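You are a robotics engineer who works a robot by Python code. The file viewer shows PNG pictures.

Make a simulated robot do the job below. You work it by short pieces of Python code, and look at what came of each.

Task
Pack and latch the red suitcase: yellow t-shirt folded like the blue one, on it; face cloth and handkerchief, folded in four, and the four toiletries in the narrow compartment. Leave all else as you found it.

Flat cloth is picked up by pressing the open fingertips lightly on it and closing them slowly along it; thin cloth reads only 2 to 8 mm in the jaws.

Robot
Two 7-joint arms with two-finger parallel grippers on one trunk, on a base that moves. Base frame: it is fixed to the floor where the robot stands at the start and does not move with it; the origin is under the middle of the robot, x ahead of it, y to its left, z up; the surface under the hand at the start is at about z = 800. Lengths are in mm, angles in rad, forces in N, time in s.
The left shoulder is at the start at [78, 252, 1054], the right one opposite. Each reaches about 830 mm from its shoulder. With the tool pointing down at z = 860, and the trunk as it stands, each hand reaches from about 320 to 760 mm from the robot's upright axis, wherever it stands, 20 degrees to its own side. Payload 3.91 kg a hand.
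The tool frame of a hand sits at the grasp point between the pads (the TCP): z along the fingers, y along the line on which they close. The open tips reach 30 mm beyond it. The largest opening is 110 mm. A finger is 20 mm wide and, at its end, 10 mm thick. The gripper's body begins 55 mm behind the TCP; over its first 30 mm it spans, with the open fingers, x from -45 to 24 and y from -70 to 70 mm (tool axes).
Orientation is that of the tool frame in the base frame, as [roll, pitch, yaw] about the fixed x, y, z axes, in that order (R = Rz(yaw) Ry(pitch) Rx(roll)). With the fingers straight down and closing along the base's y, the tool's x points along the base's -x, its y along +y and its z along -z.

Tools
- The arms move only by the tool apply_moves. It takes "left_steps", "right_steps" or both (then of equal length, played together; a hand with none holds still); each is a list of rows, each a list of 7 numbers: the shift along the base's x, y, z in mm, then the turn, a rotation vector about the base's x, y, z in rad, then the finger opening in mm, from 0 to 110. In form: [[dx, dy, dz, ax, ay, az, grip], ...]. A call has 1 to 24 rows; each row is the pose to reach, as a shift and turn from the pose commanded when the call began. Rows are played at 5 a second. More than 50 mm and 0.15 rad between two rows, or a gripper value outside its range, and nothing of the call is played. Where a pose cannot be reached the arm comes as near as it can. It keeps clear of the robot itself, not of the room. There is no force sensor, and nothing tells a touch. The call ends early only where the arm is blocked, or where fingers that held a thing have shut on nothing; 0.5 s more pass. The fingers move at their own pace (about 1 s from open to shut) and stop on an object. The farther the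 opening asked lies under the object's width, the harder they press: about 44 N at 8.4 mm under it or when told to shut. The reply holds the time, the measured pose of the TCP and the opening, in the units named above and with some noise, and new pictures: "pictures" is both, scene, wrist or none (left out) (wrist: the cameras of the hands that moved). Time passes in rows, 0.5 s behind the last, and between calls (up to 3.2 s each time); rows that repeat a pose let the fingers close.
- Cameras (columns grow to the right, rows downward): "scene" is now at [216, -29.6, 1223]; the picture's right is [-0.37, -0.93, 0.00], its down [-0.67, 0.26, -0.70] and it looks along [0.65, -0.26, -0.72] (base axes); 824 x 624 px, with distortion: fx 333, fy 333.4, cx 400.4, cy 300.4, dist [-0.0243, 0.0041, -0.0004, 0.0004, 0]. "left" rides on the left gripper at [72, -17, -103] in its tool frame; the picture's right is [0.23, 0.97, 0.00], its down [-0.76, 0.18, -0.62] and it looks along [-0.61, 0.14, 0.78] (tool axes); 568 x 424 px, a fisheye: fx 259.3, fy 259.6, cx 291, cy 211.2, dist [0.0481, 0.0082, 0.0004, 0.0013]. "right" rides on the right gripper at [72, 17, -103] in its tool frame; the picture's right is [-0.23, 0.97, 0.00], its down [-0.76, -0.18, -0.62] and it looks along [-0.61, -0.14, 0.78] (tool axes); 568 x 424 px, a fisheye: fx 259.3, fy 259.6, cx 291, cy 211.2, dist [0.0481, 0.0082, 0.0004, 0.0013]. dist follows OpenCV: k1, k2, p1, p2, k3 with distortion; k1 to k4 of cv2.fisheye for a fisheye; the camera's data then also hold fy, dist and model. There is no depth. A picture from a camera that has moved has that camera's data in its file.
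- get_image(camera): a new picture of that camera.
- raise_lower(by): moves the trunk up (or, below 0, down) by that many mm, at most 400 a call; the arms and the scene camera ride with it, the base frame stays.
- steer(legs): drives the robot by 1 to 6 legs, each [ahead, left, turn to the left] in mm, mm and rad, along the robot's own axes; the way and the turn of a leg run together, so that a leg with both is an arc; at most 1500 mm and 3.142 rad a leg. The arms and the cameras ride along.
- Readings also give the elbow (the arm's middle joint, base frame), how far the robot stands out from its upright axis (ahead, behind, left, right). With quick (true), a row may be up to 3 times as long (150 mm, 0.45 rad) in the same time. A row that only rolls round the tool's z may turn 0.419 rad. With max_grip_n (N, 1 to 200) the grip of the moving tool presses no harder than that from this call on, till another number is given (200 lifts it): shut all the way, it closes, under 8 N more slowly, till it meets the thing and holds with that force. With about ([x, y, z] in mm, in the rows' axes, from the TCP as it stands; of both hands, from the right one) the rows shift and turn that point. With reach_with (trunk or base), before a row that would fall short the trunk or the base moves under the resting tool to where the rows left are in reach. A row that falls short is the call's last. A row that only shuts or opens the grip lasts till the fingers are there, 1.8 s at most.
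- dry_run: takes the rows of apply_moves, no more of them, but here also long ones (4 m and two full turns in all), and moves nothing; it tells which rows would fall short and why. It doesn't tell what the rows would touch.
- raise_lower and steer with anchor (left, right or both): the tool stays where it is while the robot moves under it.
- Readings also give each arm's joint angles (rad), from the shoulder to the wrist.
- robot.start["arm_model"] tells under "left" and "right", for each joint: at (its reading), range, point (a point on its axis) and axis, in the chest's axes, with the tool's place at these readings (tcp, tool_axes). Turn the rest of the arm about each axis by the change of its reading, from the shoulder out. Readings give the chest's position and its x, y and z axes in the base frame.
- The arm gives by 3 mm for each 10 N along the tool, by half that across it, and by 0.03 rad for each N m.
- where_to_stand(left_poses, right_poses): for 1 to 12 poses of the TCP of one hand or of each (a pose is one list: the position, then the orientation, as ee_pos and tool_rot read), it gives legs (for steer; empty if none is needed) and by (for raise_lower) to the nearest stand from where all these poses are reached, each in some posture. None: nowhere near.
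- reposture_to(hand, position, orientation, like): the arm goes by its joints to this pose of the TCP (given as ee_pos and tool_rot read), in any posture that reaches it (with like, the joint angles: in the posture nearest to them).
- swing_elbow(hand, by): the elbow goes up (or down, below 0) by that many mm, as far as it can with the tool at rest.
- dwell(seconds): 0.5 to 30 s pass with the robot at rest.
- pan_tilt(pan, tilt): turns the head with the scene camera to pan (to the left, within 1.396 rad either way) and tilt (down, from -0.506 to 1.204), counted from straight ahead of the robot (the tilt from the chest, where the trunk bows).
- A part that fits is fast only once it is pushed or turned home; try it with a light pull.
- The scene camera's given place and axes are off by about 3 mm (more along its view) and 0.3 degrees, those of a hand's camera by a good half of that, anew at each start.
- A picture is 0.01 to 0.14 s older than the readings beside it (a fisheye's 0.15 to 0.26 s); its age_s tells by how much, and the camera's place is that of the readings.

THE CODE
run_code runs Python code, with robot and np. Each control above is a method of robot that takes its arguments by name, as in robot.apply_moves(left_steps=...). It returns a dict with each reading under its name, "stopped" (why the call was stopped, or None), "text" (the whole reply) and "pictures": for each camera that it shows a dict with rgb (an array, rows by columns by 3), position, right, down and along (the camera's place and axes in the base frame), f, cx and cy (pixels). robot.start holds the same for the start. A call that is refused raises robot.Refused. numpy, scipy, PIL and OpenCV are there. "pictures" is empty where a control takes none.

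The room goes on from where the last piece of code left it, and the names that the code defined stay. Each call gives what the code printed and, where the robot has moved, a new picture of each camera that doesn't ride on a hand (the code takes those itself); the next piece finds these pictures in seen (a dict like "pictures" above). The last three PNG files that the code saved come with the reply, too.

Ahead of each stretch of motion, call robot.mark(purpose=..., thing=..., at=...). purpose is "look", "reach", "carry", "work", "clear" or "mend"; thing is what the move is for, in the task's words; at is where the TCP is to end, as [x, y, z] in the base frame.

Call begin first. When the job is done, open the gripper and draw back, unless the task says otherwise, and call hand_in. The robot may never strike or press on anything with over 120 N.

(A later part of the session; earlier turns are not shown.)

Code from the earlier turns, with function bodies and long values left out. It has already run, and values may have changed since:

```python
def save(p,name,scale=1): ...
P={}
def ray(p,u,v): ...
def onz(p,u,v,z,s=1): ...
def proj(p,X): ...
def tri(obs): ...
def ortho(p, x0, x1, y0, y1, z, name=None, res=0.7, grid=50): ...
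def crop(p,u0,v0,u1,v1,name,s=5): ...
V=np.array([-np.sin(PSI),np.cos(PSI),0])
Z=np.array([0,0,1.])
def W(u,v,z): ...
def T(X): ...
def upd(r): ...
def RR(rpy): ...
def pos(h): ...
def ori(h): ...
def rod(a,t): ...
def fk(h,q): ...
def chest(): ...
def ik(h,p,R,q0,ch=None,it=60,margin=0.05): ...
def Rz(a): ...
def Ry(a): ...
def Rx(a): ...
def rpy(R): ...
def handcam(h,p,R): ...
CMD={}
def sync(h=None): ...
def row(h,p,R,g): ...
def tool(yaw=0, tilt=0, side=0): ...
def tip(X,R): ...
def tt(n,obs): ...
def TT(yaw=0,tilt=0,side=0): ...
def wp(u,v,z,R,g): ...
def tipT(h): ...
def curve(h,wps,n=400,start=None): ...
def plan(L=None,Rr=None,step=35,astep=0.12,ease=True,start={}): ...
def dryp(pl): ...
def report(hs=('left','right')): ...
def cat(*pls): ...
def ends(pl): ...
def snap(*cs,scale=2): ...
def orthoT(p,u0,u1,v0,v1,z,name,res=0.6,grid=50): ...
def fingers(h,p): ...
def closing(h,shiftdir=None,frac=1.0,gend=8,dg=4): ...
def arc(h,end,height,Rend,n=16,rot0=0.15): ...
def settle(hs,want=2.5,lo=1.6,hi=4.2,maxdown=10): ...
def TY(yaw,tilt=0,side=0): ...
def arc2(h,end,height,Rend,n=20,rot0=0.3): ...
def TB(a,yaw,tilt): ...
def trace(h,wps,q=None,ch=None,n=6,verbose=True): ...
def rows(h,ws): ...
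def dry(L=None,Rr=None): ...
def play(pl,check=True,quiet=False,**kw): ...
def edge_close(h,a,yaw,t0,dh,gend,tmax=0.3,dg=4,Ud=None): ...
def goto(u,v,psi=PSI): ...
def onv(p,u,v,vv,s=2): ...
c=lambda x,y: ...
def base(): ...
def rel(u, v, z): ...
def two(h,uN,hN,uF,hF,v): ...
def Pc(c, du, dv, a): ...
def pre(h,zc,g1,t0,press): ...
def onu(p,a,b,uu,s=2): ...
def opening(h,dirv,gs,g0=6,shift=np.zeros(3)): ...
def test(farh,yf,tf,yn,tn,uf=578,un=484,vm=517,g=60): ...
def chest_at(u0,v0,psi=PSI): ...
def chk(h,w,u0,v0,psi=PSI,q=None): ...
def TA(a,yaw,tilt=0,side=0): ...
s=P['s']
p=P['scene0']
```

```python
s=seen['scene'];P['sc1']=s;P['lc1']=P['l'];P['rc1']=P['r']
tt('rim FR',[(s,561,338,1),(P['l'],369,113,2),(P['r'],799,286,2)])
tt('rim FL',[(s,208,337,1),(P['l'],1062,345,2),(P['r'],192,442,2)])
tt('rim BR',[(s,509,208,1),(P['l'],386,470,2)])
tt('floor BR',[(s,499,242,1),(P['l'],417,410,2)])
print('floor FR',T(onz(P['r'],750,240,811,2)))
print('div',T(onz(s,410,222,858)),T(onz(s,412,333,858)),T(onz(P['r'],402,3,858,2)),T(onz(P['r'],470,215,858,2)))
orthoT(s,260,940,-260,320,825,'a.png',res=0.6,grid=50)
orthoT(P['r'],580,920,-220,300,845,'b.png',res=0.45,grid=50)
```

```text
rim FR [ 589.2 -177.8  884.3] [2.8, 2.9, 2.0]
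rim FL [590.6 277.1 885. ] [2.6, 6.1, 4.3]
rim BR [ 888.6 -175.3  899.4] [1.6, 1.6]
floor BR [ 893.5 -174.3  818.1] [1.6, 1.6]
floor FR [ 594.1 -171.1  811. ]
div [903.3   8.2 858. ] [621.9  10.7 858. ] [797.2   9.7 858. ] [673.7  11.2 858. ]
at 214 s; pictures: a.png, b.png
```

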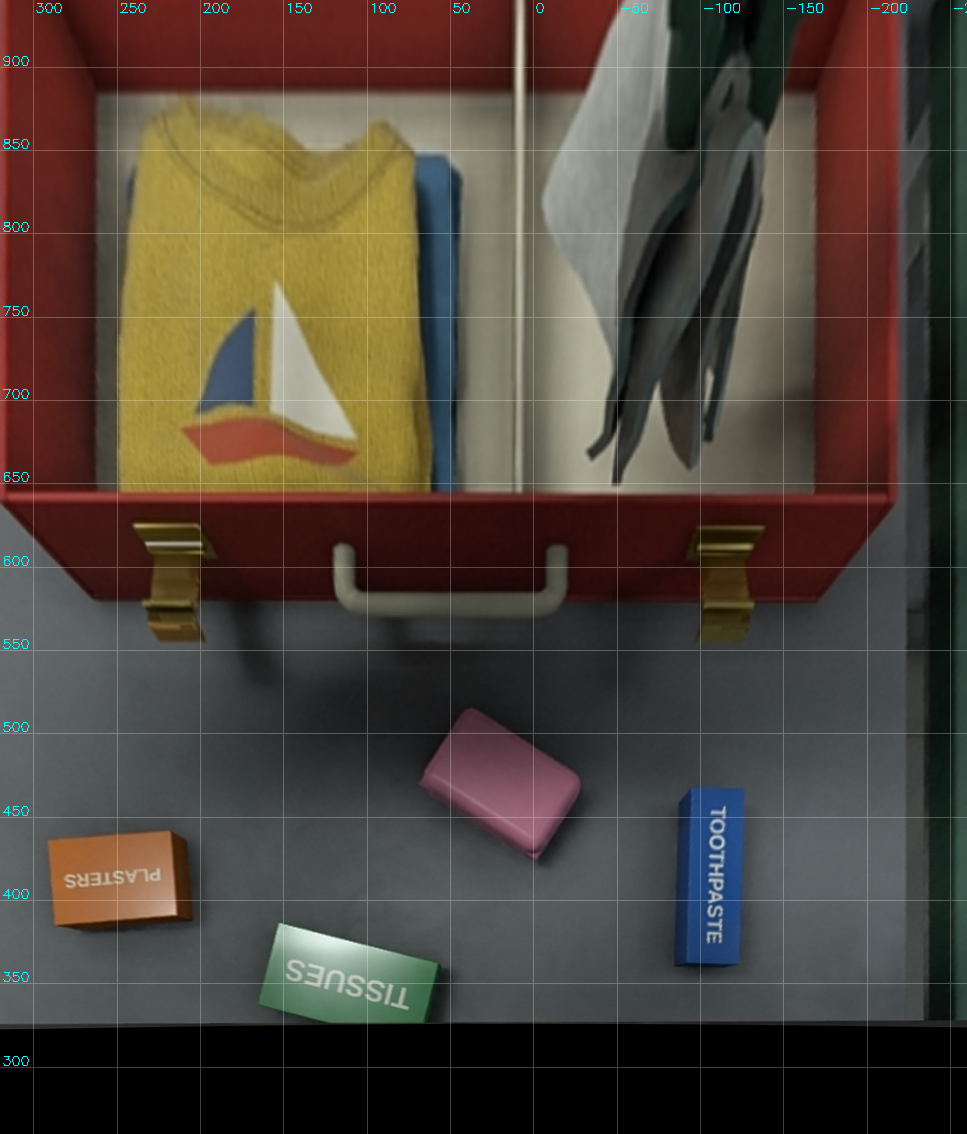

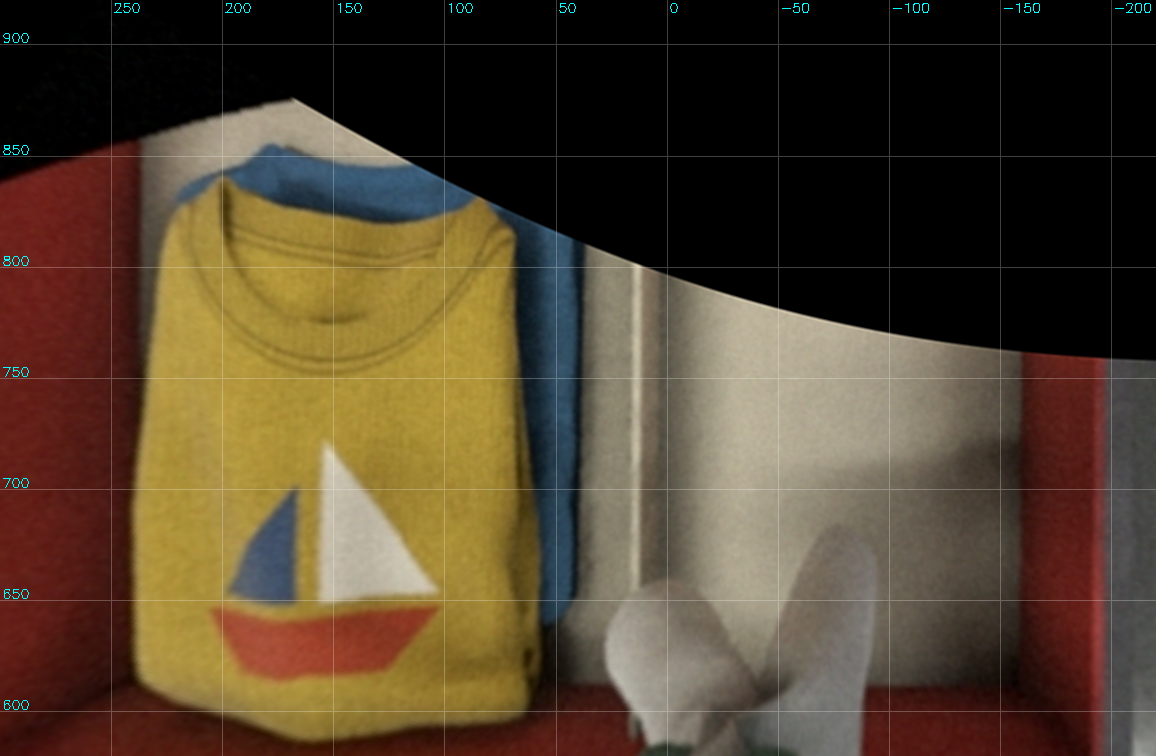

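```python
def pair(un,v,z,sd,g=0,du=86,dz=-4.3,tn=0.17,tf=-0.06):
    return wp(un,v,z,TA(0,0,tn,sd),g),wp(un+du,v,z+dz,TA(0,np.pi,tf,sd),g)
def pairplan(pts,**kw):
    ws=[pair(*p) for p in pts];return plan([w[0] for w in ws],[w[1] for w in ws],**kw)
robot.mark(purpose='carry',thing='face cloth',at=W(645,-110,918).tolist())
pl=pairplan([(630,-150,1025,-0.3),(647,-215,1000,-0.42),(648,-222,966,-0.44),(648,-180,948,-0.44),(648,-120,898,-0.42)],step=22)
print(len(pl['left']))
play(pl)
snap('left','right')
```

```text
17
NOT PLAYED: left hand would fall short: row 4, 5, 6, 7, 8, 9, 10 (row 4: the arm would meet the other arm; short by 15.0 mm and 0.035 rad; the last pose is in reach with the trunk moved by 50.0 mm; with reach_with the robot looks for a place from which the rows are in reach)
right hand would fall short: row 9, 10 (row 9: the arm would meet the other arm; short by 21.0 mm and 0.052 rad; another posture of the arm reaches the last pose; with reach_with the robot looks for a place from which the rows are in reach)
pic l_119
pic r_120
at 214 s; pictures: scene, left.png, right.png
```

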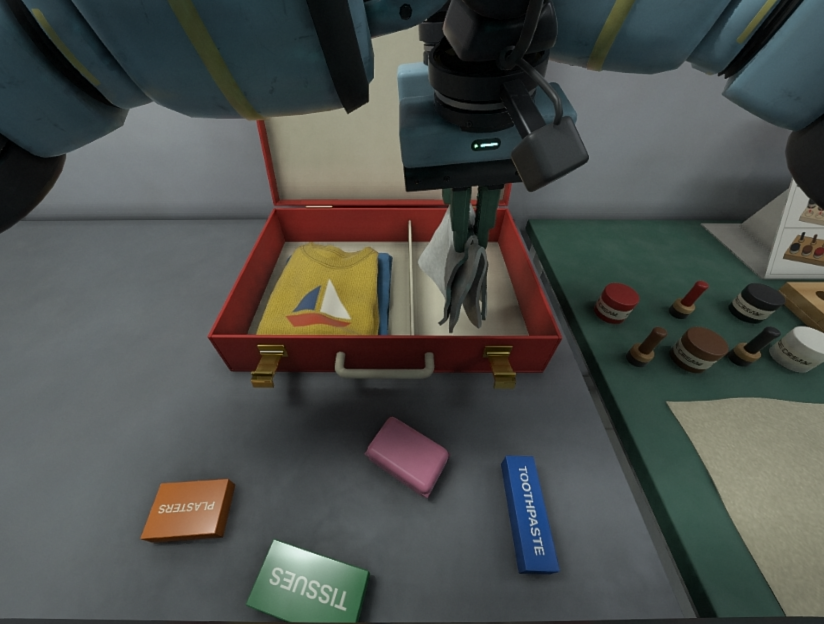

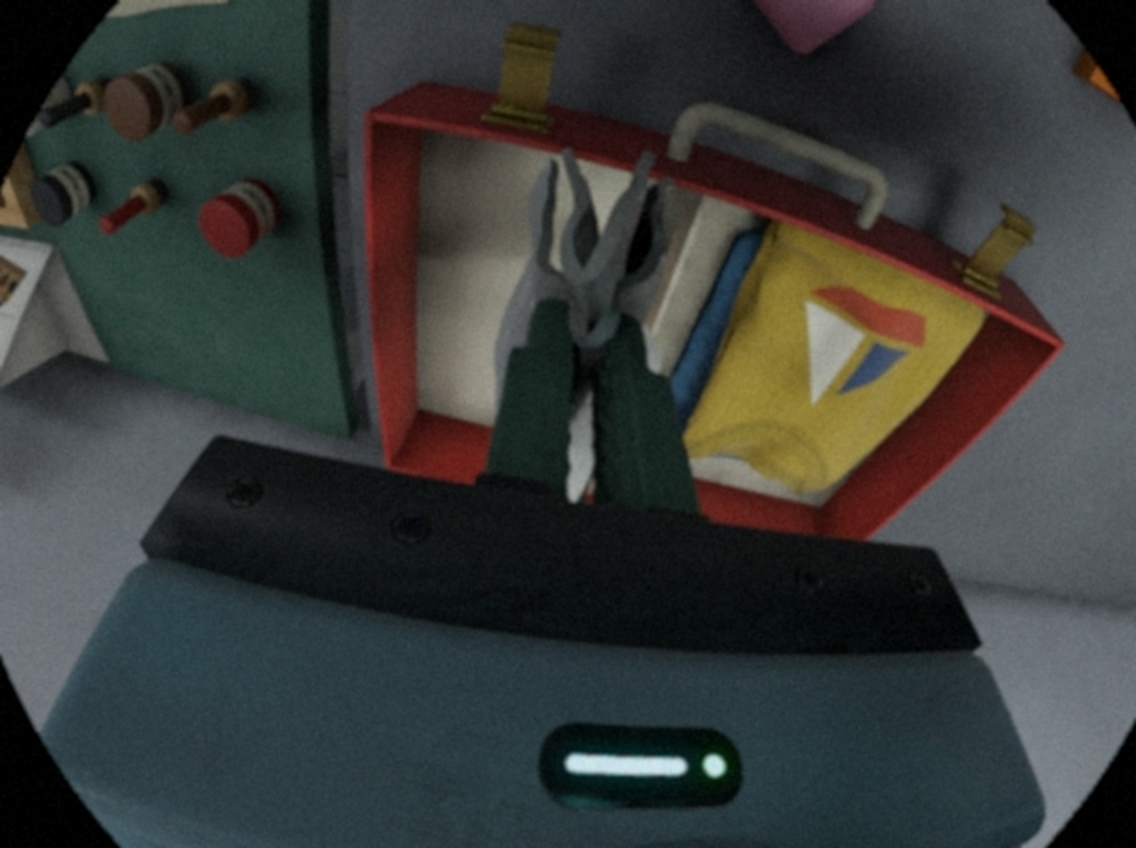

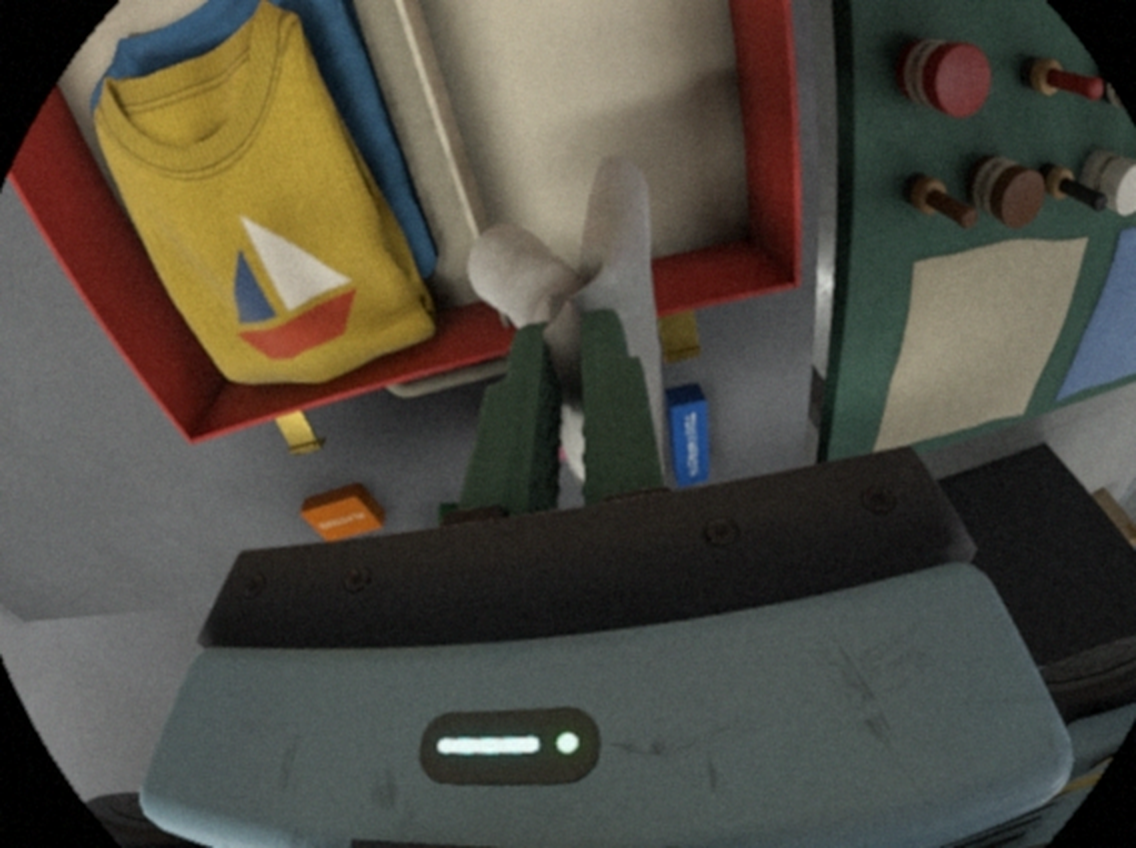

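```python
def pair(un,v,z,sn,sf,tn=0.17,tf=-0.06,g=0,du=86,dz=-4.3):
    return wp(un,v,z,TA(0,0,tn,sn),g),wp(un+du,v,z+dz,TA(0,np.pi,tf,sf),g)
def mk(ds,tn,tf=-0.06,sd=-0.42):
    return [(630,-150,1025,0.7*sd-0.7*ds,0.7*sd+0.7*ds,tn,tf),(647,-215,1000,sd-ds,sd+ds,tn,tf),(648,-222,966,sd-ds,sd+ds,tn,tf),(648,-180,948,sd-ds,sd+ds,tn,tf),(648,-120,898,sd-ds*.7,sd+ds*.7,tn,tf),(648,-80,862,-0.4,-0.35,tn,tf),(648,-42,836,-0.36,-0.36,0.17,tf)]
for ds,tn,tf in((0.05,0.17,-0.06),(0.1,0.17,-0.06),(0.15,0.17,-0.06),(0.05,0.25,-0.06),(0.1,0.25,-0.06),(0.1,0.22,-0.12),(0,0.3,-0.1)):
    print(ds,tn,tf,dryp(pairplan(mk(ds,tn,tf),step=22))[:260].replace('\n',' | '))
```

```text
0.05 0.17 -0.06 left hand would fall short: row 6, 7, 8 (row 6: the arm would meet the other arm; short by 14.0 mm and 0.035 rad; another posture of the arm reaches the last pose; with reach_with the robot looks for a place from which the rows are in reach) | right hand would f
0.1 0.17 -0.06 left hand would fall short: row 8 (row 8: the arm would meet the robot's body; short by 12.0 mm and 0.017 rad; another posture of the arm reaches the last pose; with reach_with the robot looks for a place from which the rows are in reach)
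0.15 0.17 -0.06 left hand would fall short: row 9 (row 9: the arm would meet the robot's body; short by 10.0 mm and 0.035 rad; another posture of the arm reaches the last pose; with reach_with the robot looks for a place from which the rows are in reach)
0.05 0.25 -0.06 left hand would fall short: row 6, 7, 8, 9 (row 6: the arm would meet the other arm; short by 6.0 mm and 0.017 rad; another posture of the arm reaches the last pose; with reach_with the robot looks for a place from which the rows are in reach)
0.1 0.25 -0.06 left hand would fall short: row 8, 9, 10 (row 8: the arm would meet the robot's body; short by 5.0 mm and 0.017 rad; another posture of the arm reaches the last pose; with reach_with the robot looks for a place from which the rows are in reach)
0.1 0.22 -0.12 left hand would fall short: row 7, 8, 9 (row 7: the arm would meet the other arm; short by 12.0 mm and 0.017 rad; another posture of the arm reaches the last pose; with reach_with the robot looks for a place from which the rows are in reach)
0 0.3 -0.1 left hand would fall short: row 7, 8 (row 7: the arm would meet the robot's body; short by 12.0 mm and 0.017 rad; another posture of the arm reaches the last pose; with reach_with the robot looks for a place from which the rows are in reach)
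at 214 s; pictures: scene
```

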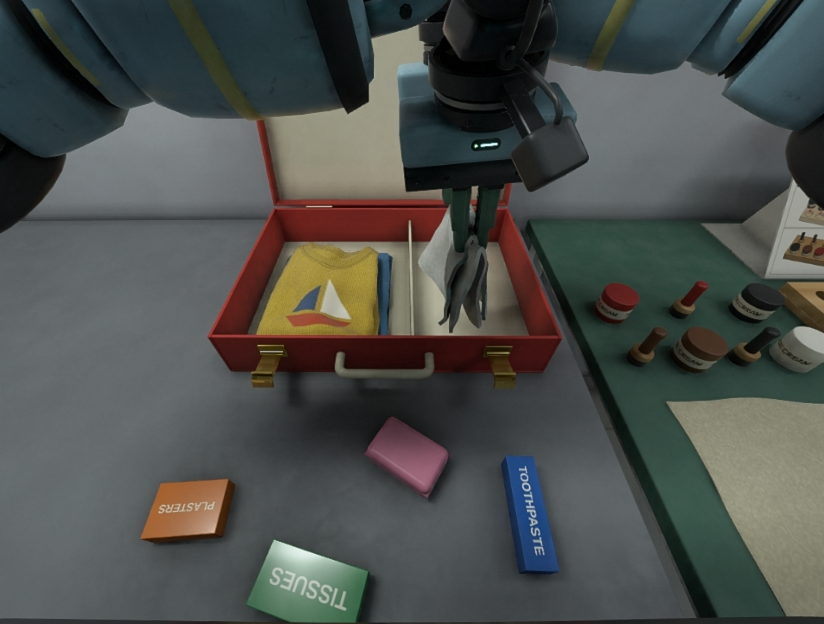

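```python
def pair(un,v,z,sn,sf,dv=0,tn=0.17,tf=-0.06,g=0,du=86,dz=-4.3):
    a=-np.arcsin(dv/du) if dv else 0
    return wp(un,v,z,TA(-a*0.5,0,tn,sn),g),wp(un+du*np.cos(a),v+dv,z+dz,TA(-a*0.5,np.pi,tf,sf),g)
ok=False
for ds,vv,dv in((0.11,-202,-14),(0.14,-200,-14),(0.16,-198,-16),(0.14,-200,0)):
    sd=-0.46
    pts=[(630,-140,1025,-0.42,-0.24,dv/2),(647,vv+6,1000,sd-ds,sd+ds,dv),(648,vv,966,sd-ds,sd+ds,dv),(648,-170,946,sd-ds,sd+ds,dv/2),(648,-120,898,-0.5,-0.36,0)]
    t=dryp(pairplan(pts,step=22));print(ds,vv,dv,t[:300])
    if 'every row' in t: ok=True;break
if ok:
    robot.mark(purpose='carry',thing='face cloth',at=W(643,-106,924).tolist())
    play(pairplan(pts,step=22));snap('left','right')
```

```text
0.11 -202 -14 every row is in reach
left tip [ 647.  -119.9  898.6] err [-0.9  0.1  0.6] [-0.     0.001 -0.002] gap 8.0 q [2.14, 0.09, -1.46, 1.44, -1.63, 1.15, -1.83]
right tip [ 732.8 -118.9  893.6] err [-1.2  1.2 -0.1] [-0.003  0.001 -0.001] gap 8.4 q [2.36, 0.14, -1.86, 1.0, 1.68, -1.78, -2.35]
pic l_121
pic r_122
at 218 s; pictures: scene, left.png, right.png
```

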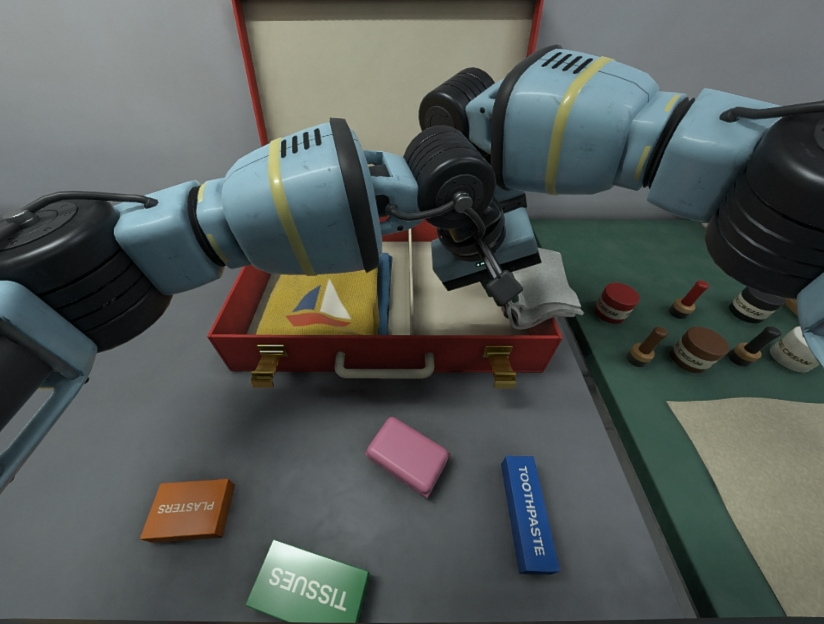

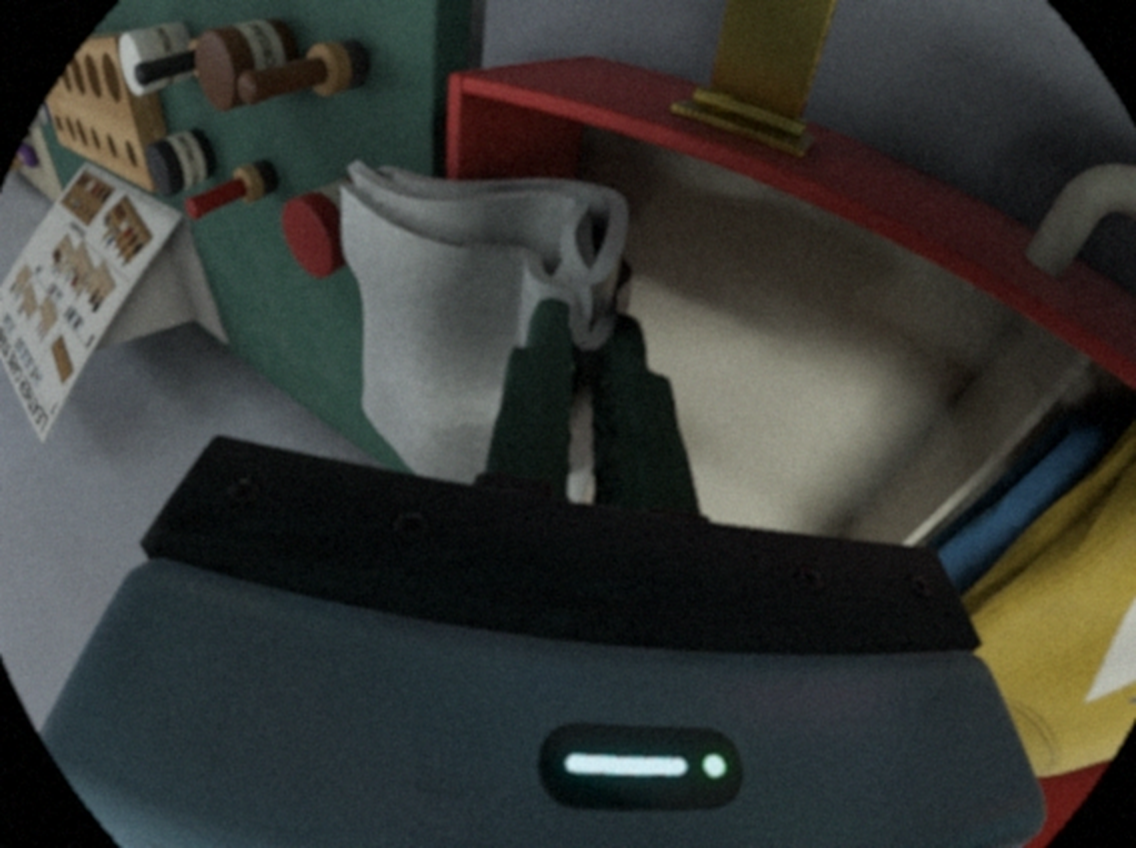

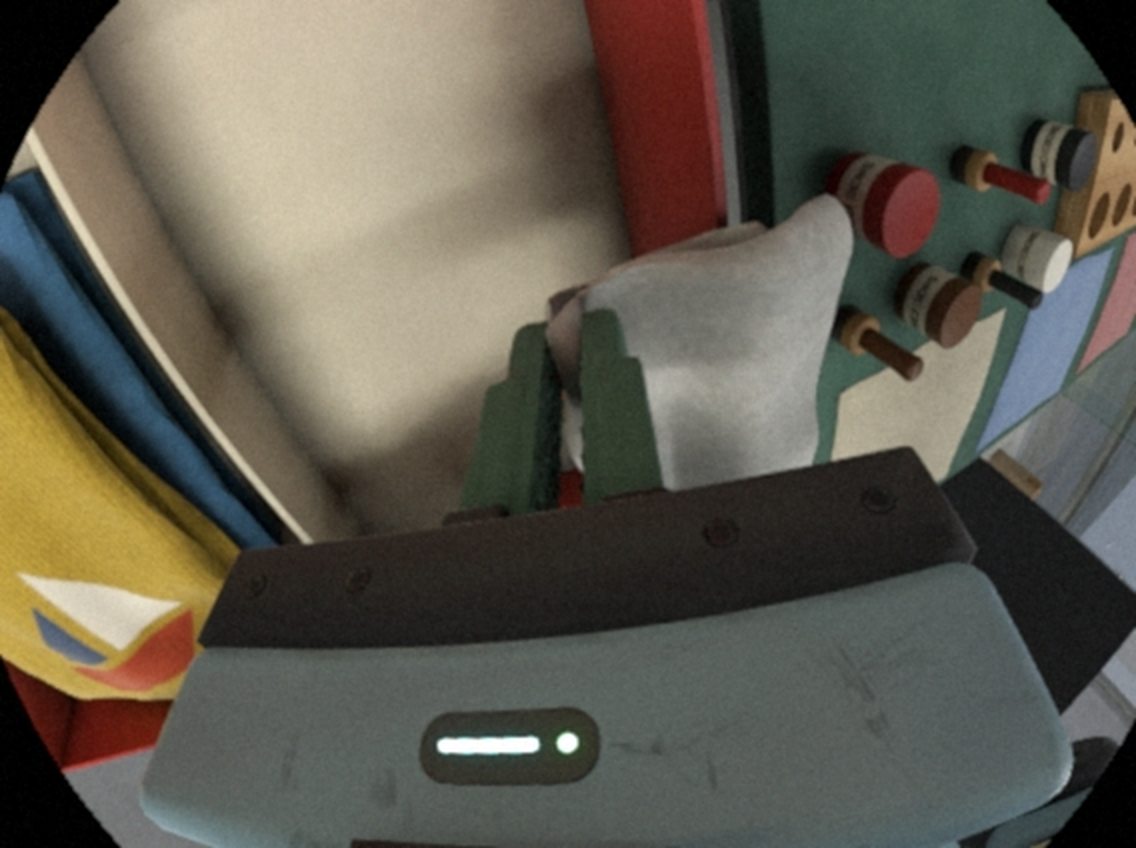

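```python
robot.mark(purpose='carry',thing='face cloth',at=W(641,-32,860).tolist())
pts=[(647,-104,868,-0.45,-0.37,0),(646,-78,846,-0.4,-0.37,0),(646,-43,833,-0.38,-0.38,0)]
play(pairplan(pts,step=14));snap('left','right')
```

```text
left tip [645.7 -42.7 833.7] err [-0.4  0.7  0.5] [-0.013 -0.002 -0.004] gap 8.0 q [2.09, 0.26, -1.57, 1.61, -1.7, 1.14, -1.81]
right tip [731.2 -42.4 828.7] err [-0.8  0.6 -0. ] [0.003 0.003 0.002] gap 8.4 q [2.22, -0.1, -1.88, 0.75, 1.65, -1.73, -2.34]
pic l_123
pic r_124
at 220 s; pictures: scene, left.png, right.png
```

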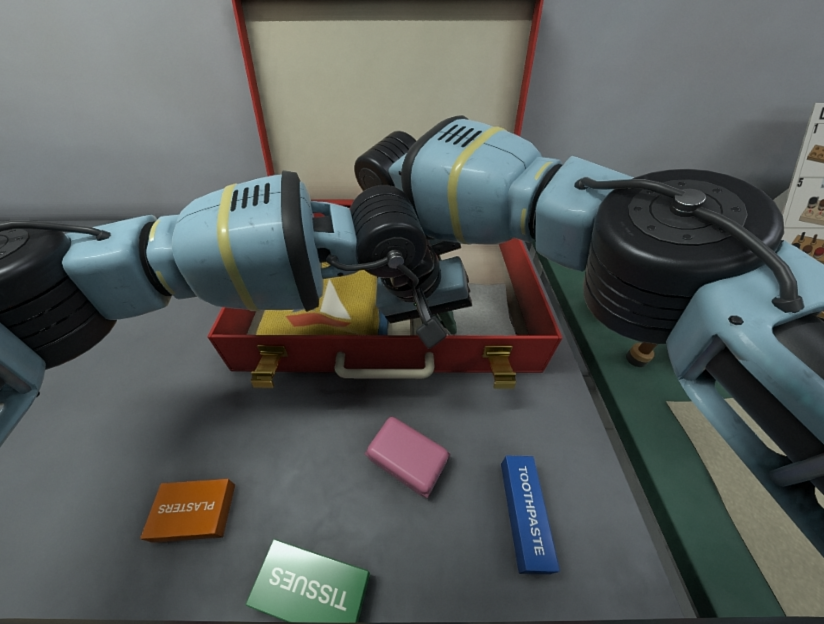

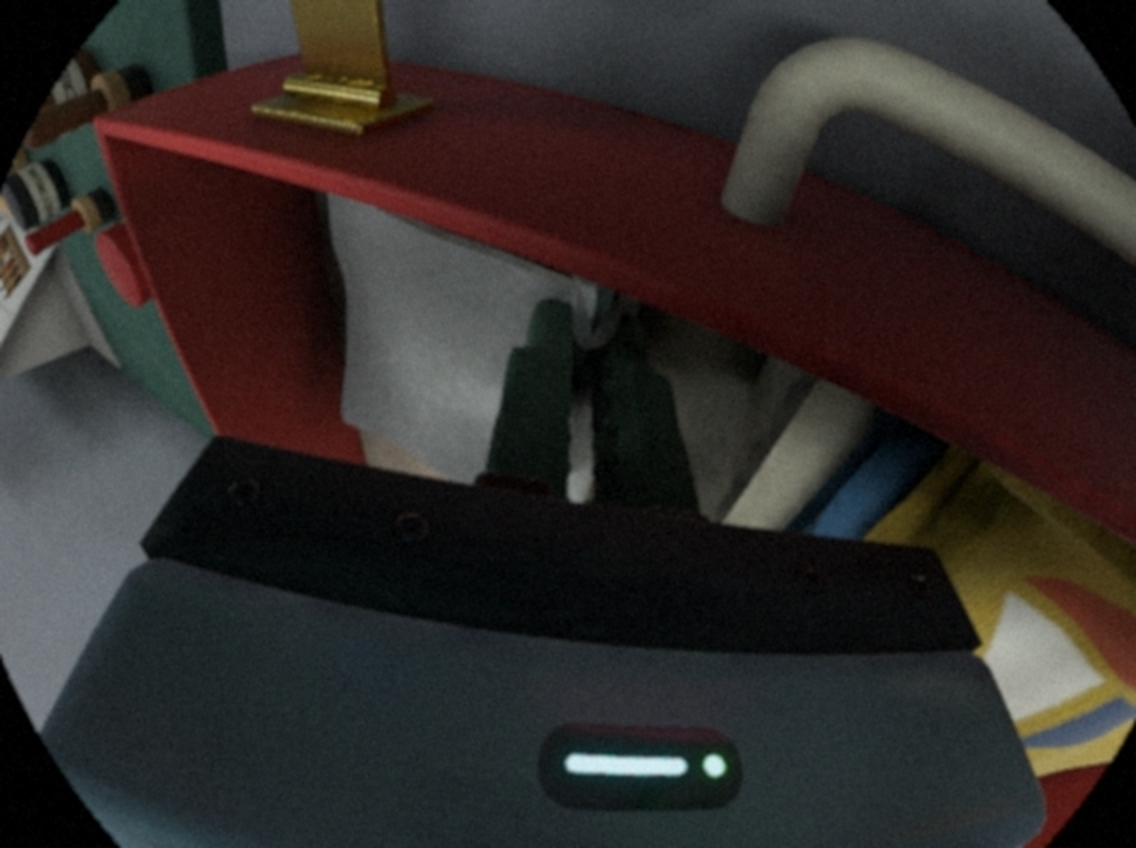

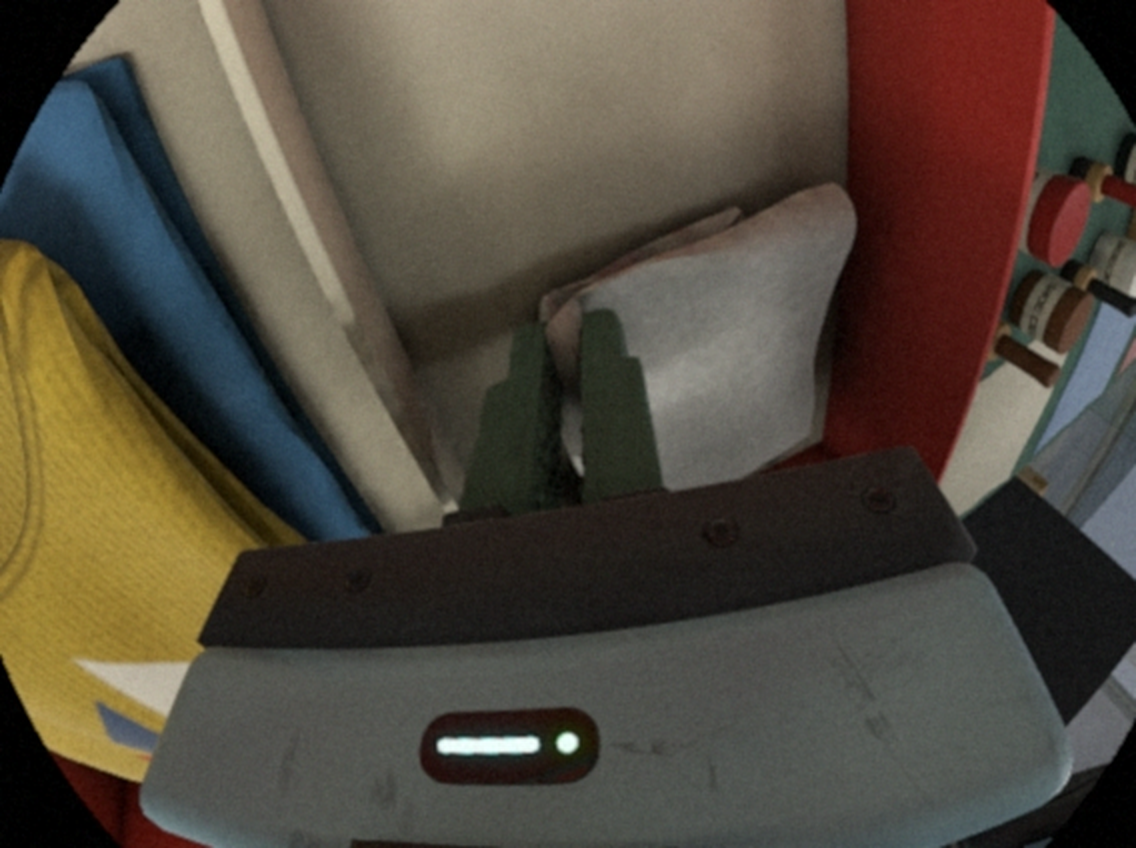

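```python
for z in(810,815): print('lower corner',T(onz(P['r'],738,210,z,2)))
for z in(820,828,835): print('upper corner',T(onz(P['r'],845,190,z,2)))
tt('upper corner',[(P['r'],850,200,2),(P['l'],343,412,2)])
print('near corner',T(onz(P['r'],822,440,812,2)),T(onz(P['r'],812,435,820,2)))
crop(P['r'],240,70,450,260,'a.png',6)
```

```text
lower corner [ 746.2 -112.2  810. ]
lower corner [ 748.5 -108.6  815. ]
upper corner [ 746.9 -155.   820. ]
upper corner [ 750.7 -146.2  828. ]
upper corner [ 754.1 -138.5  835. ]
upper corner [ 745.1 -154.4  829.5] [4.6, 4.6]
near corner [ 606.2 -164.6  812. ] [ 625.9 -147.9  820. ]
at 220 s; pictures: a.png
```

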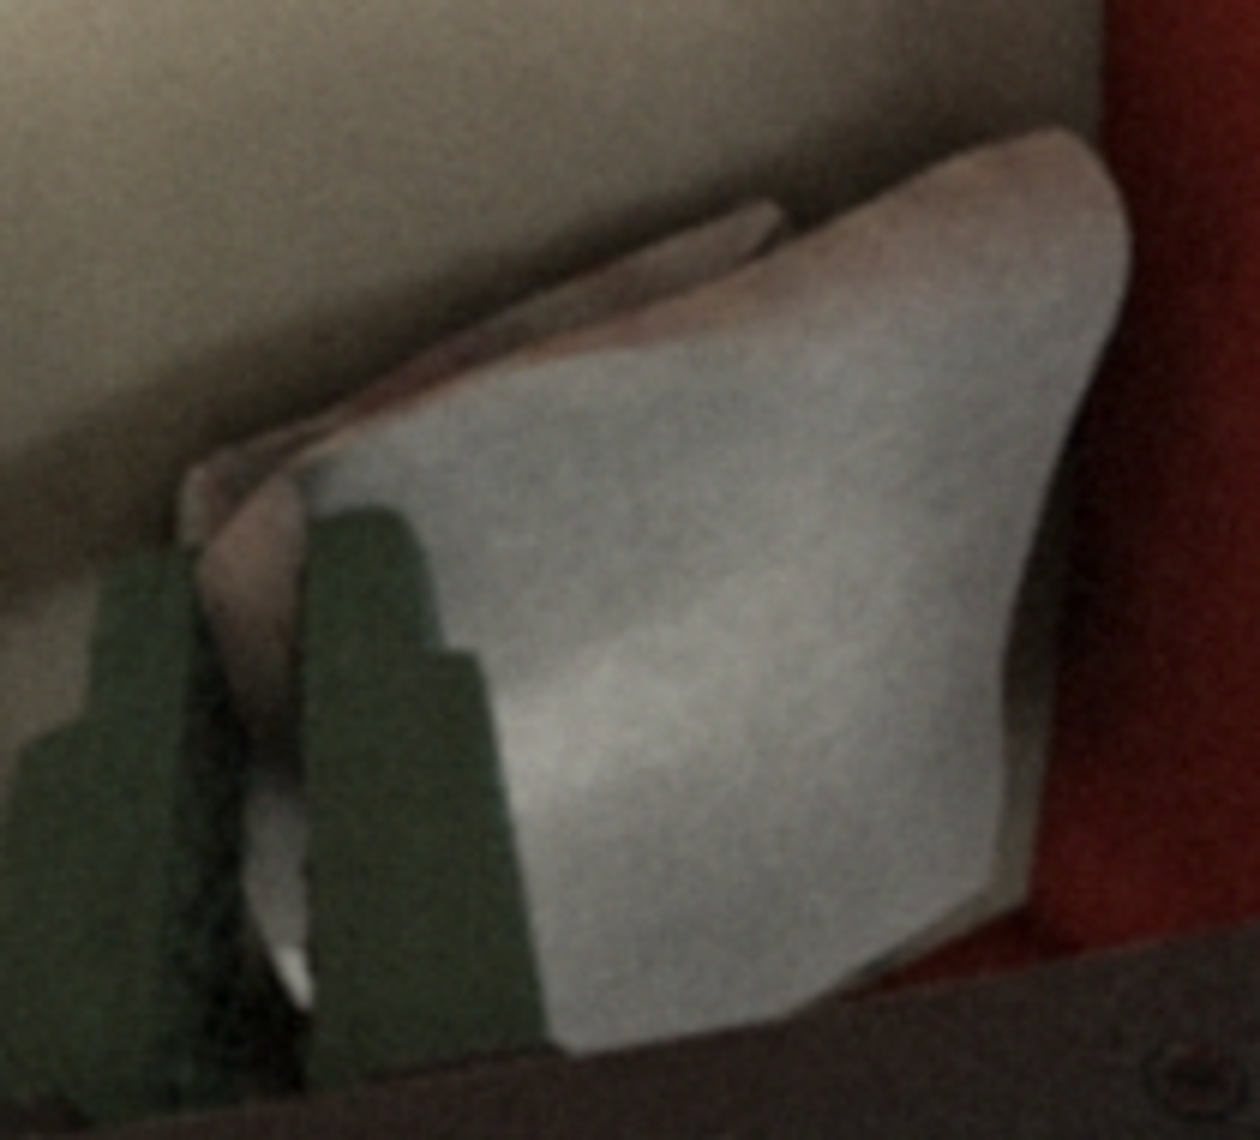

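```python
robot.mark(purpose='clear',thing='face cloth',at=W(630,0,945).tolist())
pl={}
for h in('left','right'):
    p,R,_=CMD[h];zt=R[:,2]
    pl[h]=[(p+2*V,R,16.),(p+5*V+1*Z,R,24.),(p+7*V-8*zt,R,26.),(p+7*V-24*zt,R,26.),(p+6*V-50*zt,R,26.),(p+4*V-76*zt,R,26.),(p+3*V-90*zt,R,26.)]
play(pl);snap('left','right')
```

```text
NOT PLAYED: left hand would fall short: row 6 (row 6: the arm would meet the other arm; short by 9.0 mm and 0.0 rad; the last pose is in reach with the trunk moved by 50.0 mm; with reach_with the robot looks for a place from which the rows are in reach)
pic l_125
pic r_126
at 220 s; pictures: scene, left.png, right.png
```

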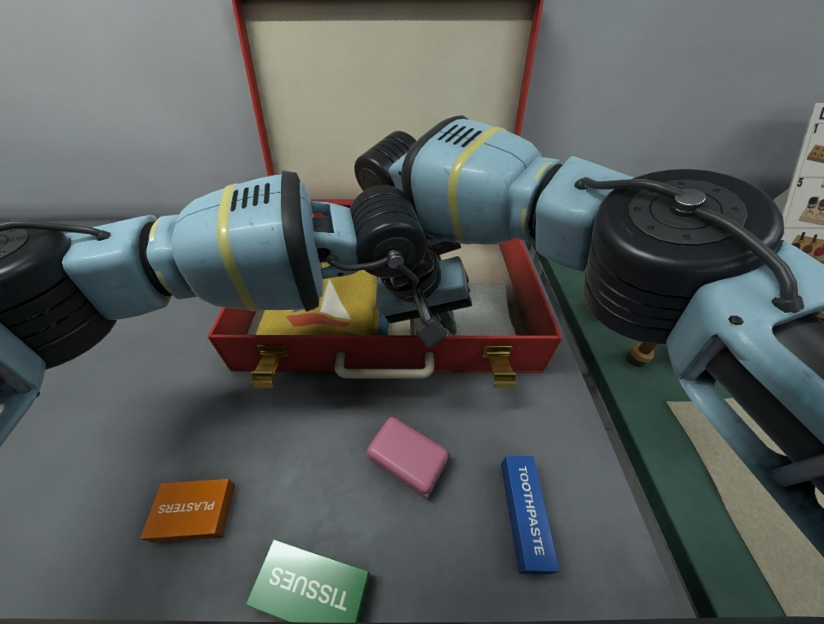

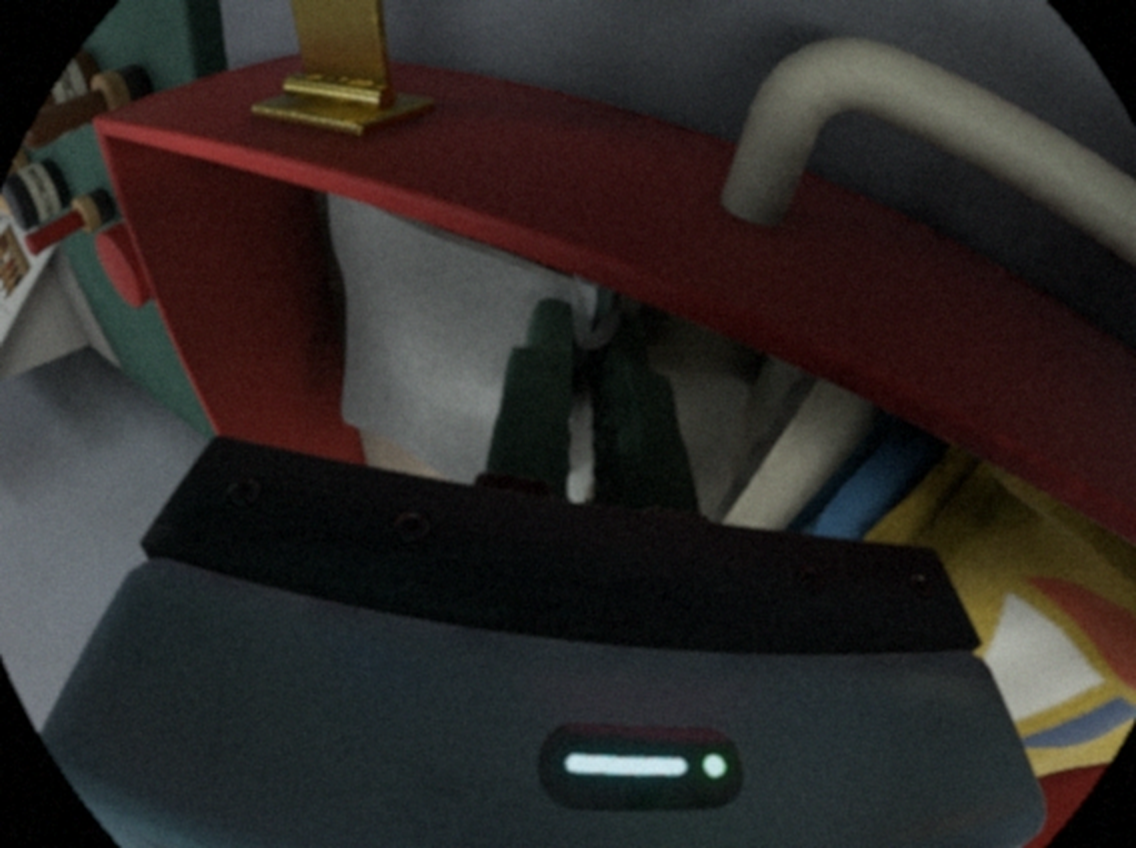

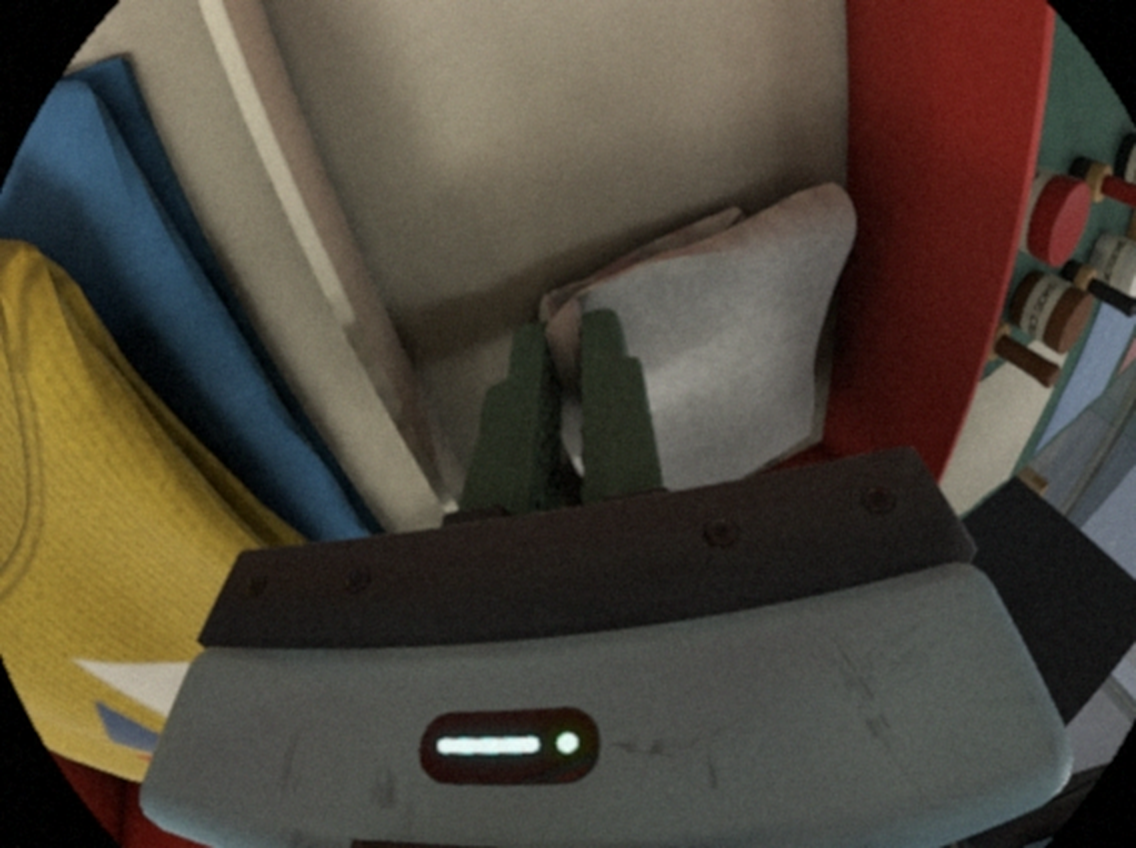

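```python
pl={}
for h in('left','right'):
    p,R,_=CMD[h];zt=R[:,2]
    pl[h]=[(p+2*V,R,16.),(p+5*V+1*Z,R,24.),(p+7*V-8*zt,R,26.),(p+7*V-24*zt,R,26.)]
pl['left']+=[wp(640,-18,878,TA(0,0,0.17,-0.38),26),wp(634,-4,902,TA(0,0,0.17,-0.38),26),wp(630,6,915,TA(0,0,0.17,-0.38),26)]
pl['right']+=[wp(733,-28,873,TA(0,np.pi,-0.05,-0.3),26),wp(733,-34,897,TA(0,np.pi,-0.04,-0.22),26),wp(733,-42,910,TA(0,np.pi,-0.03,-0.16),26)]
if play(pl): snap('left','right')
```

```text
STOPPED None time: 221.8
left_ee_pos: [632.4, -78.2, 882.6]
left_tool_rot: [-2.758, 0.173, 3.041]
left_finger_gap: 23.9
left_joint angles: [2.126, 0.304, -1.545, 1.662, -1.667, 1.182, -1.806]
left_elbow: [544.0, 297.0, 1050.1]
right_ee_pos: [728.9, -91.5, 872.3]
right_tool_rot: [2.764, 0.063, -0.098]
right_finger_gap: 24.4
right_joint angles: [2.236, -0.15, -1.868, 0.675, 1.651, -1.763, -2.368]
right_elbow: [492.8, -197.1, 1076.0]
right hand out of reach, approached as far as the arm can: row 4 (row 4: the arm would meet the other arm; short by 8.0 mm and 0.0 rad)
left joints allow a turn about the tool's z of: [0.0, 0.0]
right joints allow a turn about the tool's z of: [0.0, -0.524]
trunk travel left (down, up): [-317.0, 198.0]
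robot x, y, heading: [107.5, 15.1, -0.101]
stands out: [730.0, 310.0, 380.0, 320.0]
chest position: [170.8, 9.1, 1065.0]
chest axes: [[0.8372, -0.0819, -0.5407], [0.0973, 0.9953, 0.0], [0.5381, -0.0526, 0.8412]]
head pan, tilt: [-0.002, 0.798]
at 222 s; pictures: scene
```

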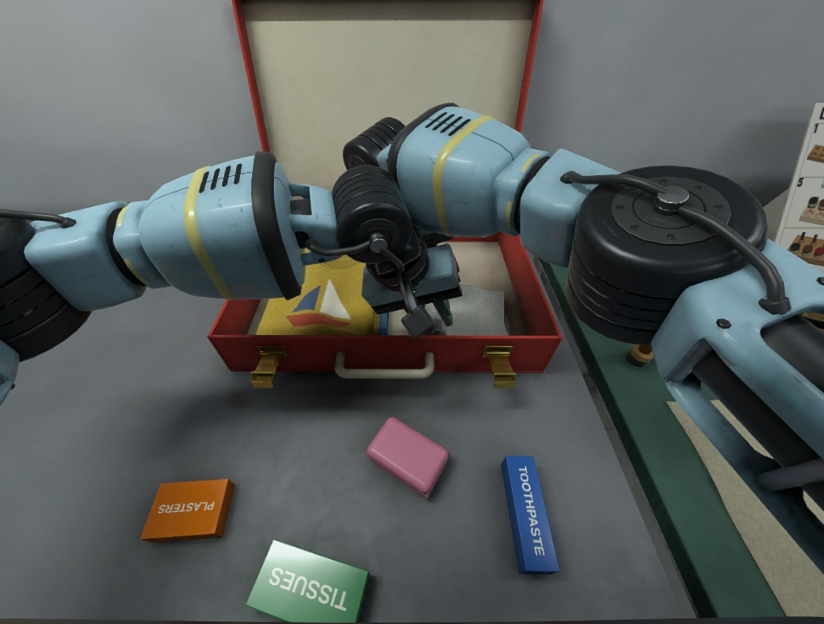

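```python
report();snap('left','right')
```

```text
left tip [641.8 -25.9 855.2] err [0. 0. 0.] [0. 0. 0.] gap 23.9 q [2.13, 0.3, -1.54, 1.66, -1.67, 1.18, -1.81]
right tip [732.7 -29.3 844.5] err [0. 0. 0.] [0. 0. 0.] gap 24.4 q [2.24, -0.15, -1.87, 0.68, 1.65, -1.76, -2.37]
pic l_127
pic r_128
at 222 s; pictures: left.png, right.png
```

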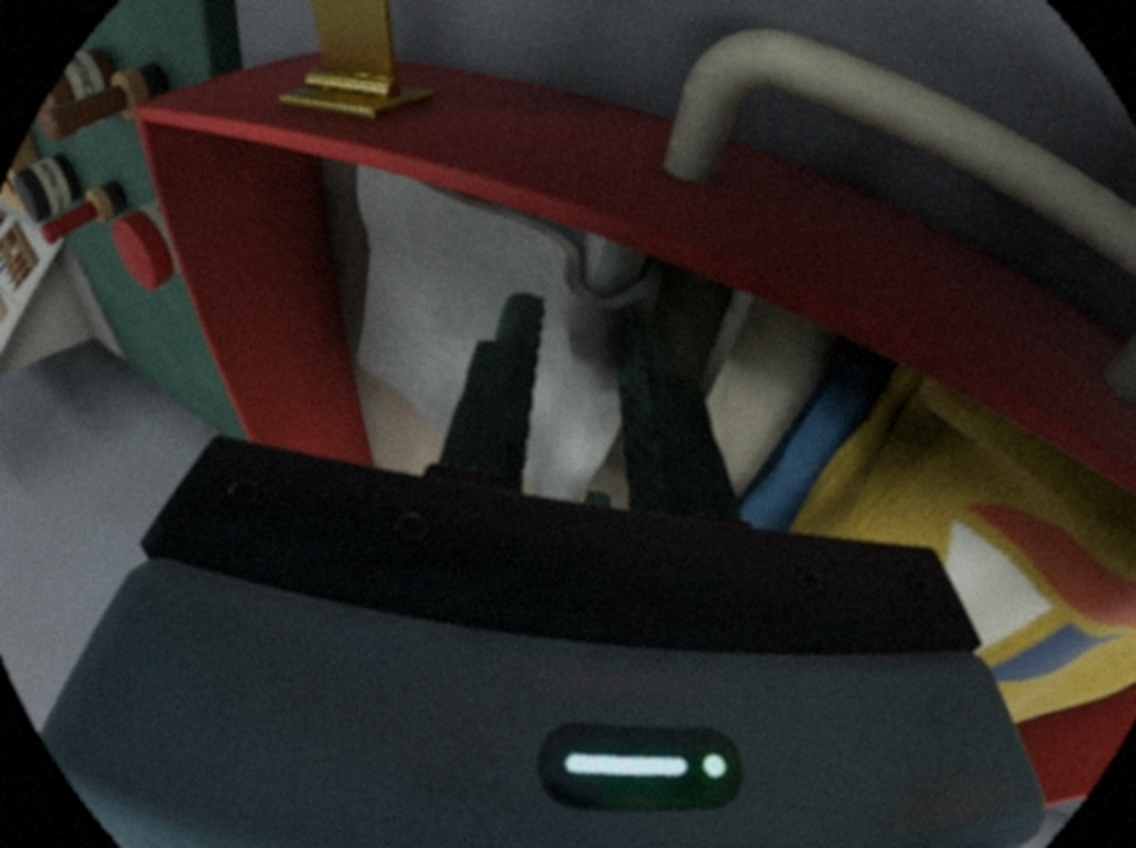

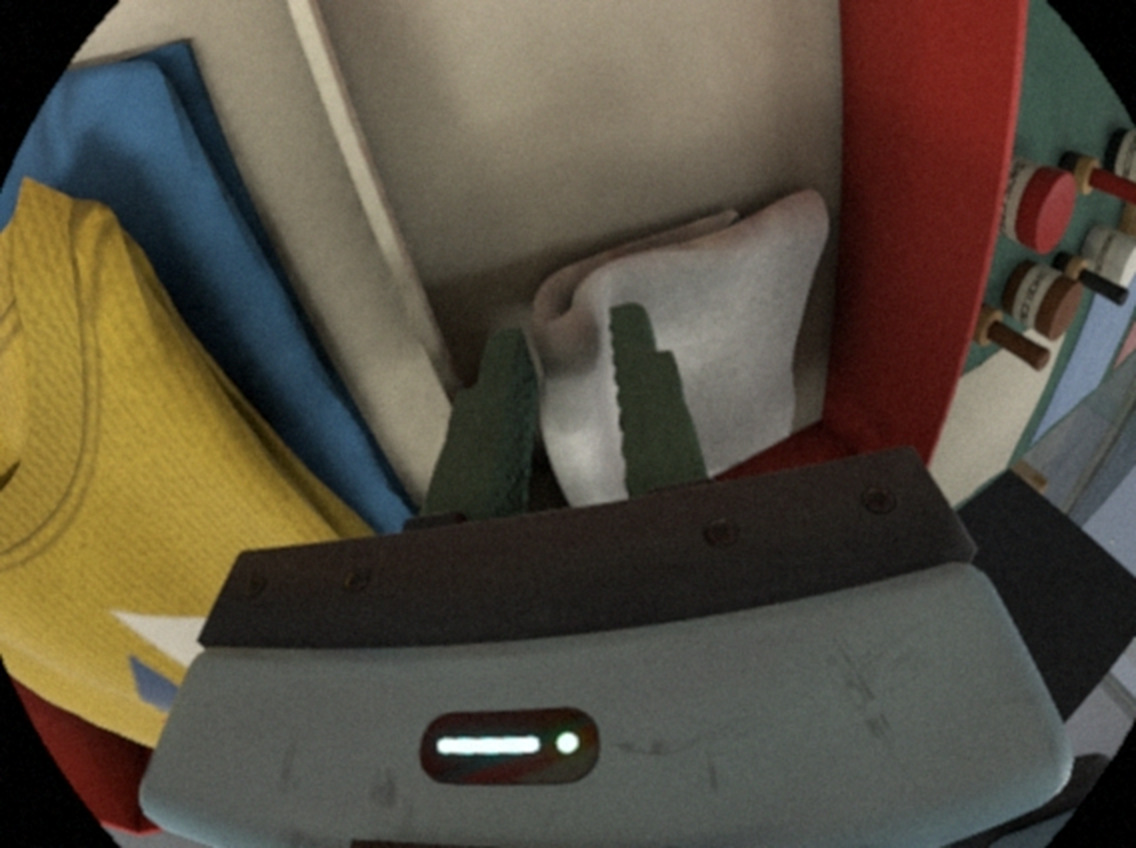

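```python
L=[wp(636,-8,882,TA(0,0,0.17,-0.38),26),wp(615,50,930,TA(0,0.2,0.17,-0.25),30),wp(585,130,965,TA(0,0.5,0.15,-0.1),40)]
R_=[wp(733,-29,866,TA(0,np.pi,-0.05,-0.32),26),wp(725,-50,915,TA(0,np.pi-0.1,0,-0.15),30),wp(690,-85,960,TA(0,np.pi-0.5,0.05,0),40)]
pl=plan(L,R_,step=30)
if play(pl): snap('right','scene')
```

```text
left tip [584.8 129.3 965. ] err [-0.1 -0.8 -0. ] [0.002 0.003 0.003] gap 38.9 q [2.4, 0.6, -1.48, 1.95, -1.41, 1.58, -1.28]
right tip [689.6 -85.1 959.2] err [-0.5  0.1 -0.8] [-0.006 -0.001  0.   ] gap 40.3 q [2.46, 0.4, -1.69, 1.41, 1.82, -1.61, -1.64]
pic r_129
pic s_130
at 224 s; pictures: scene, right.png, scene.png
```

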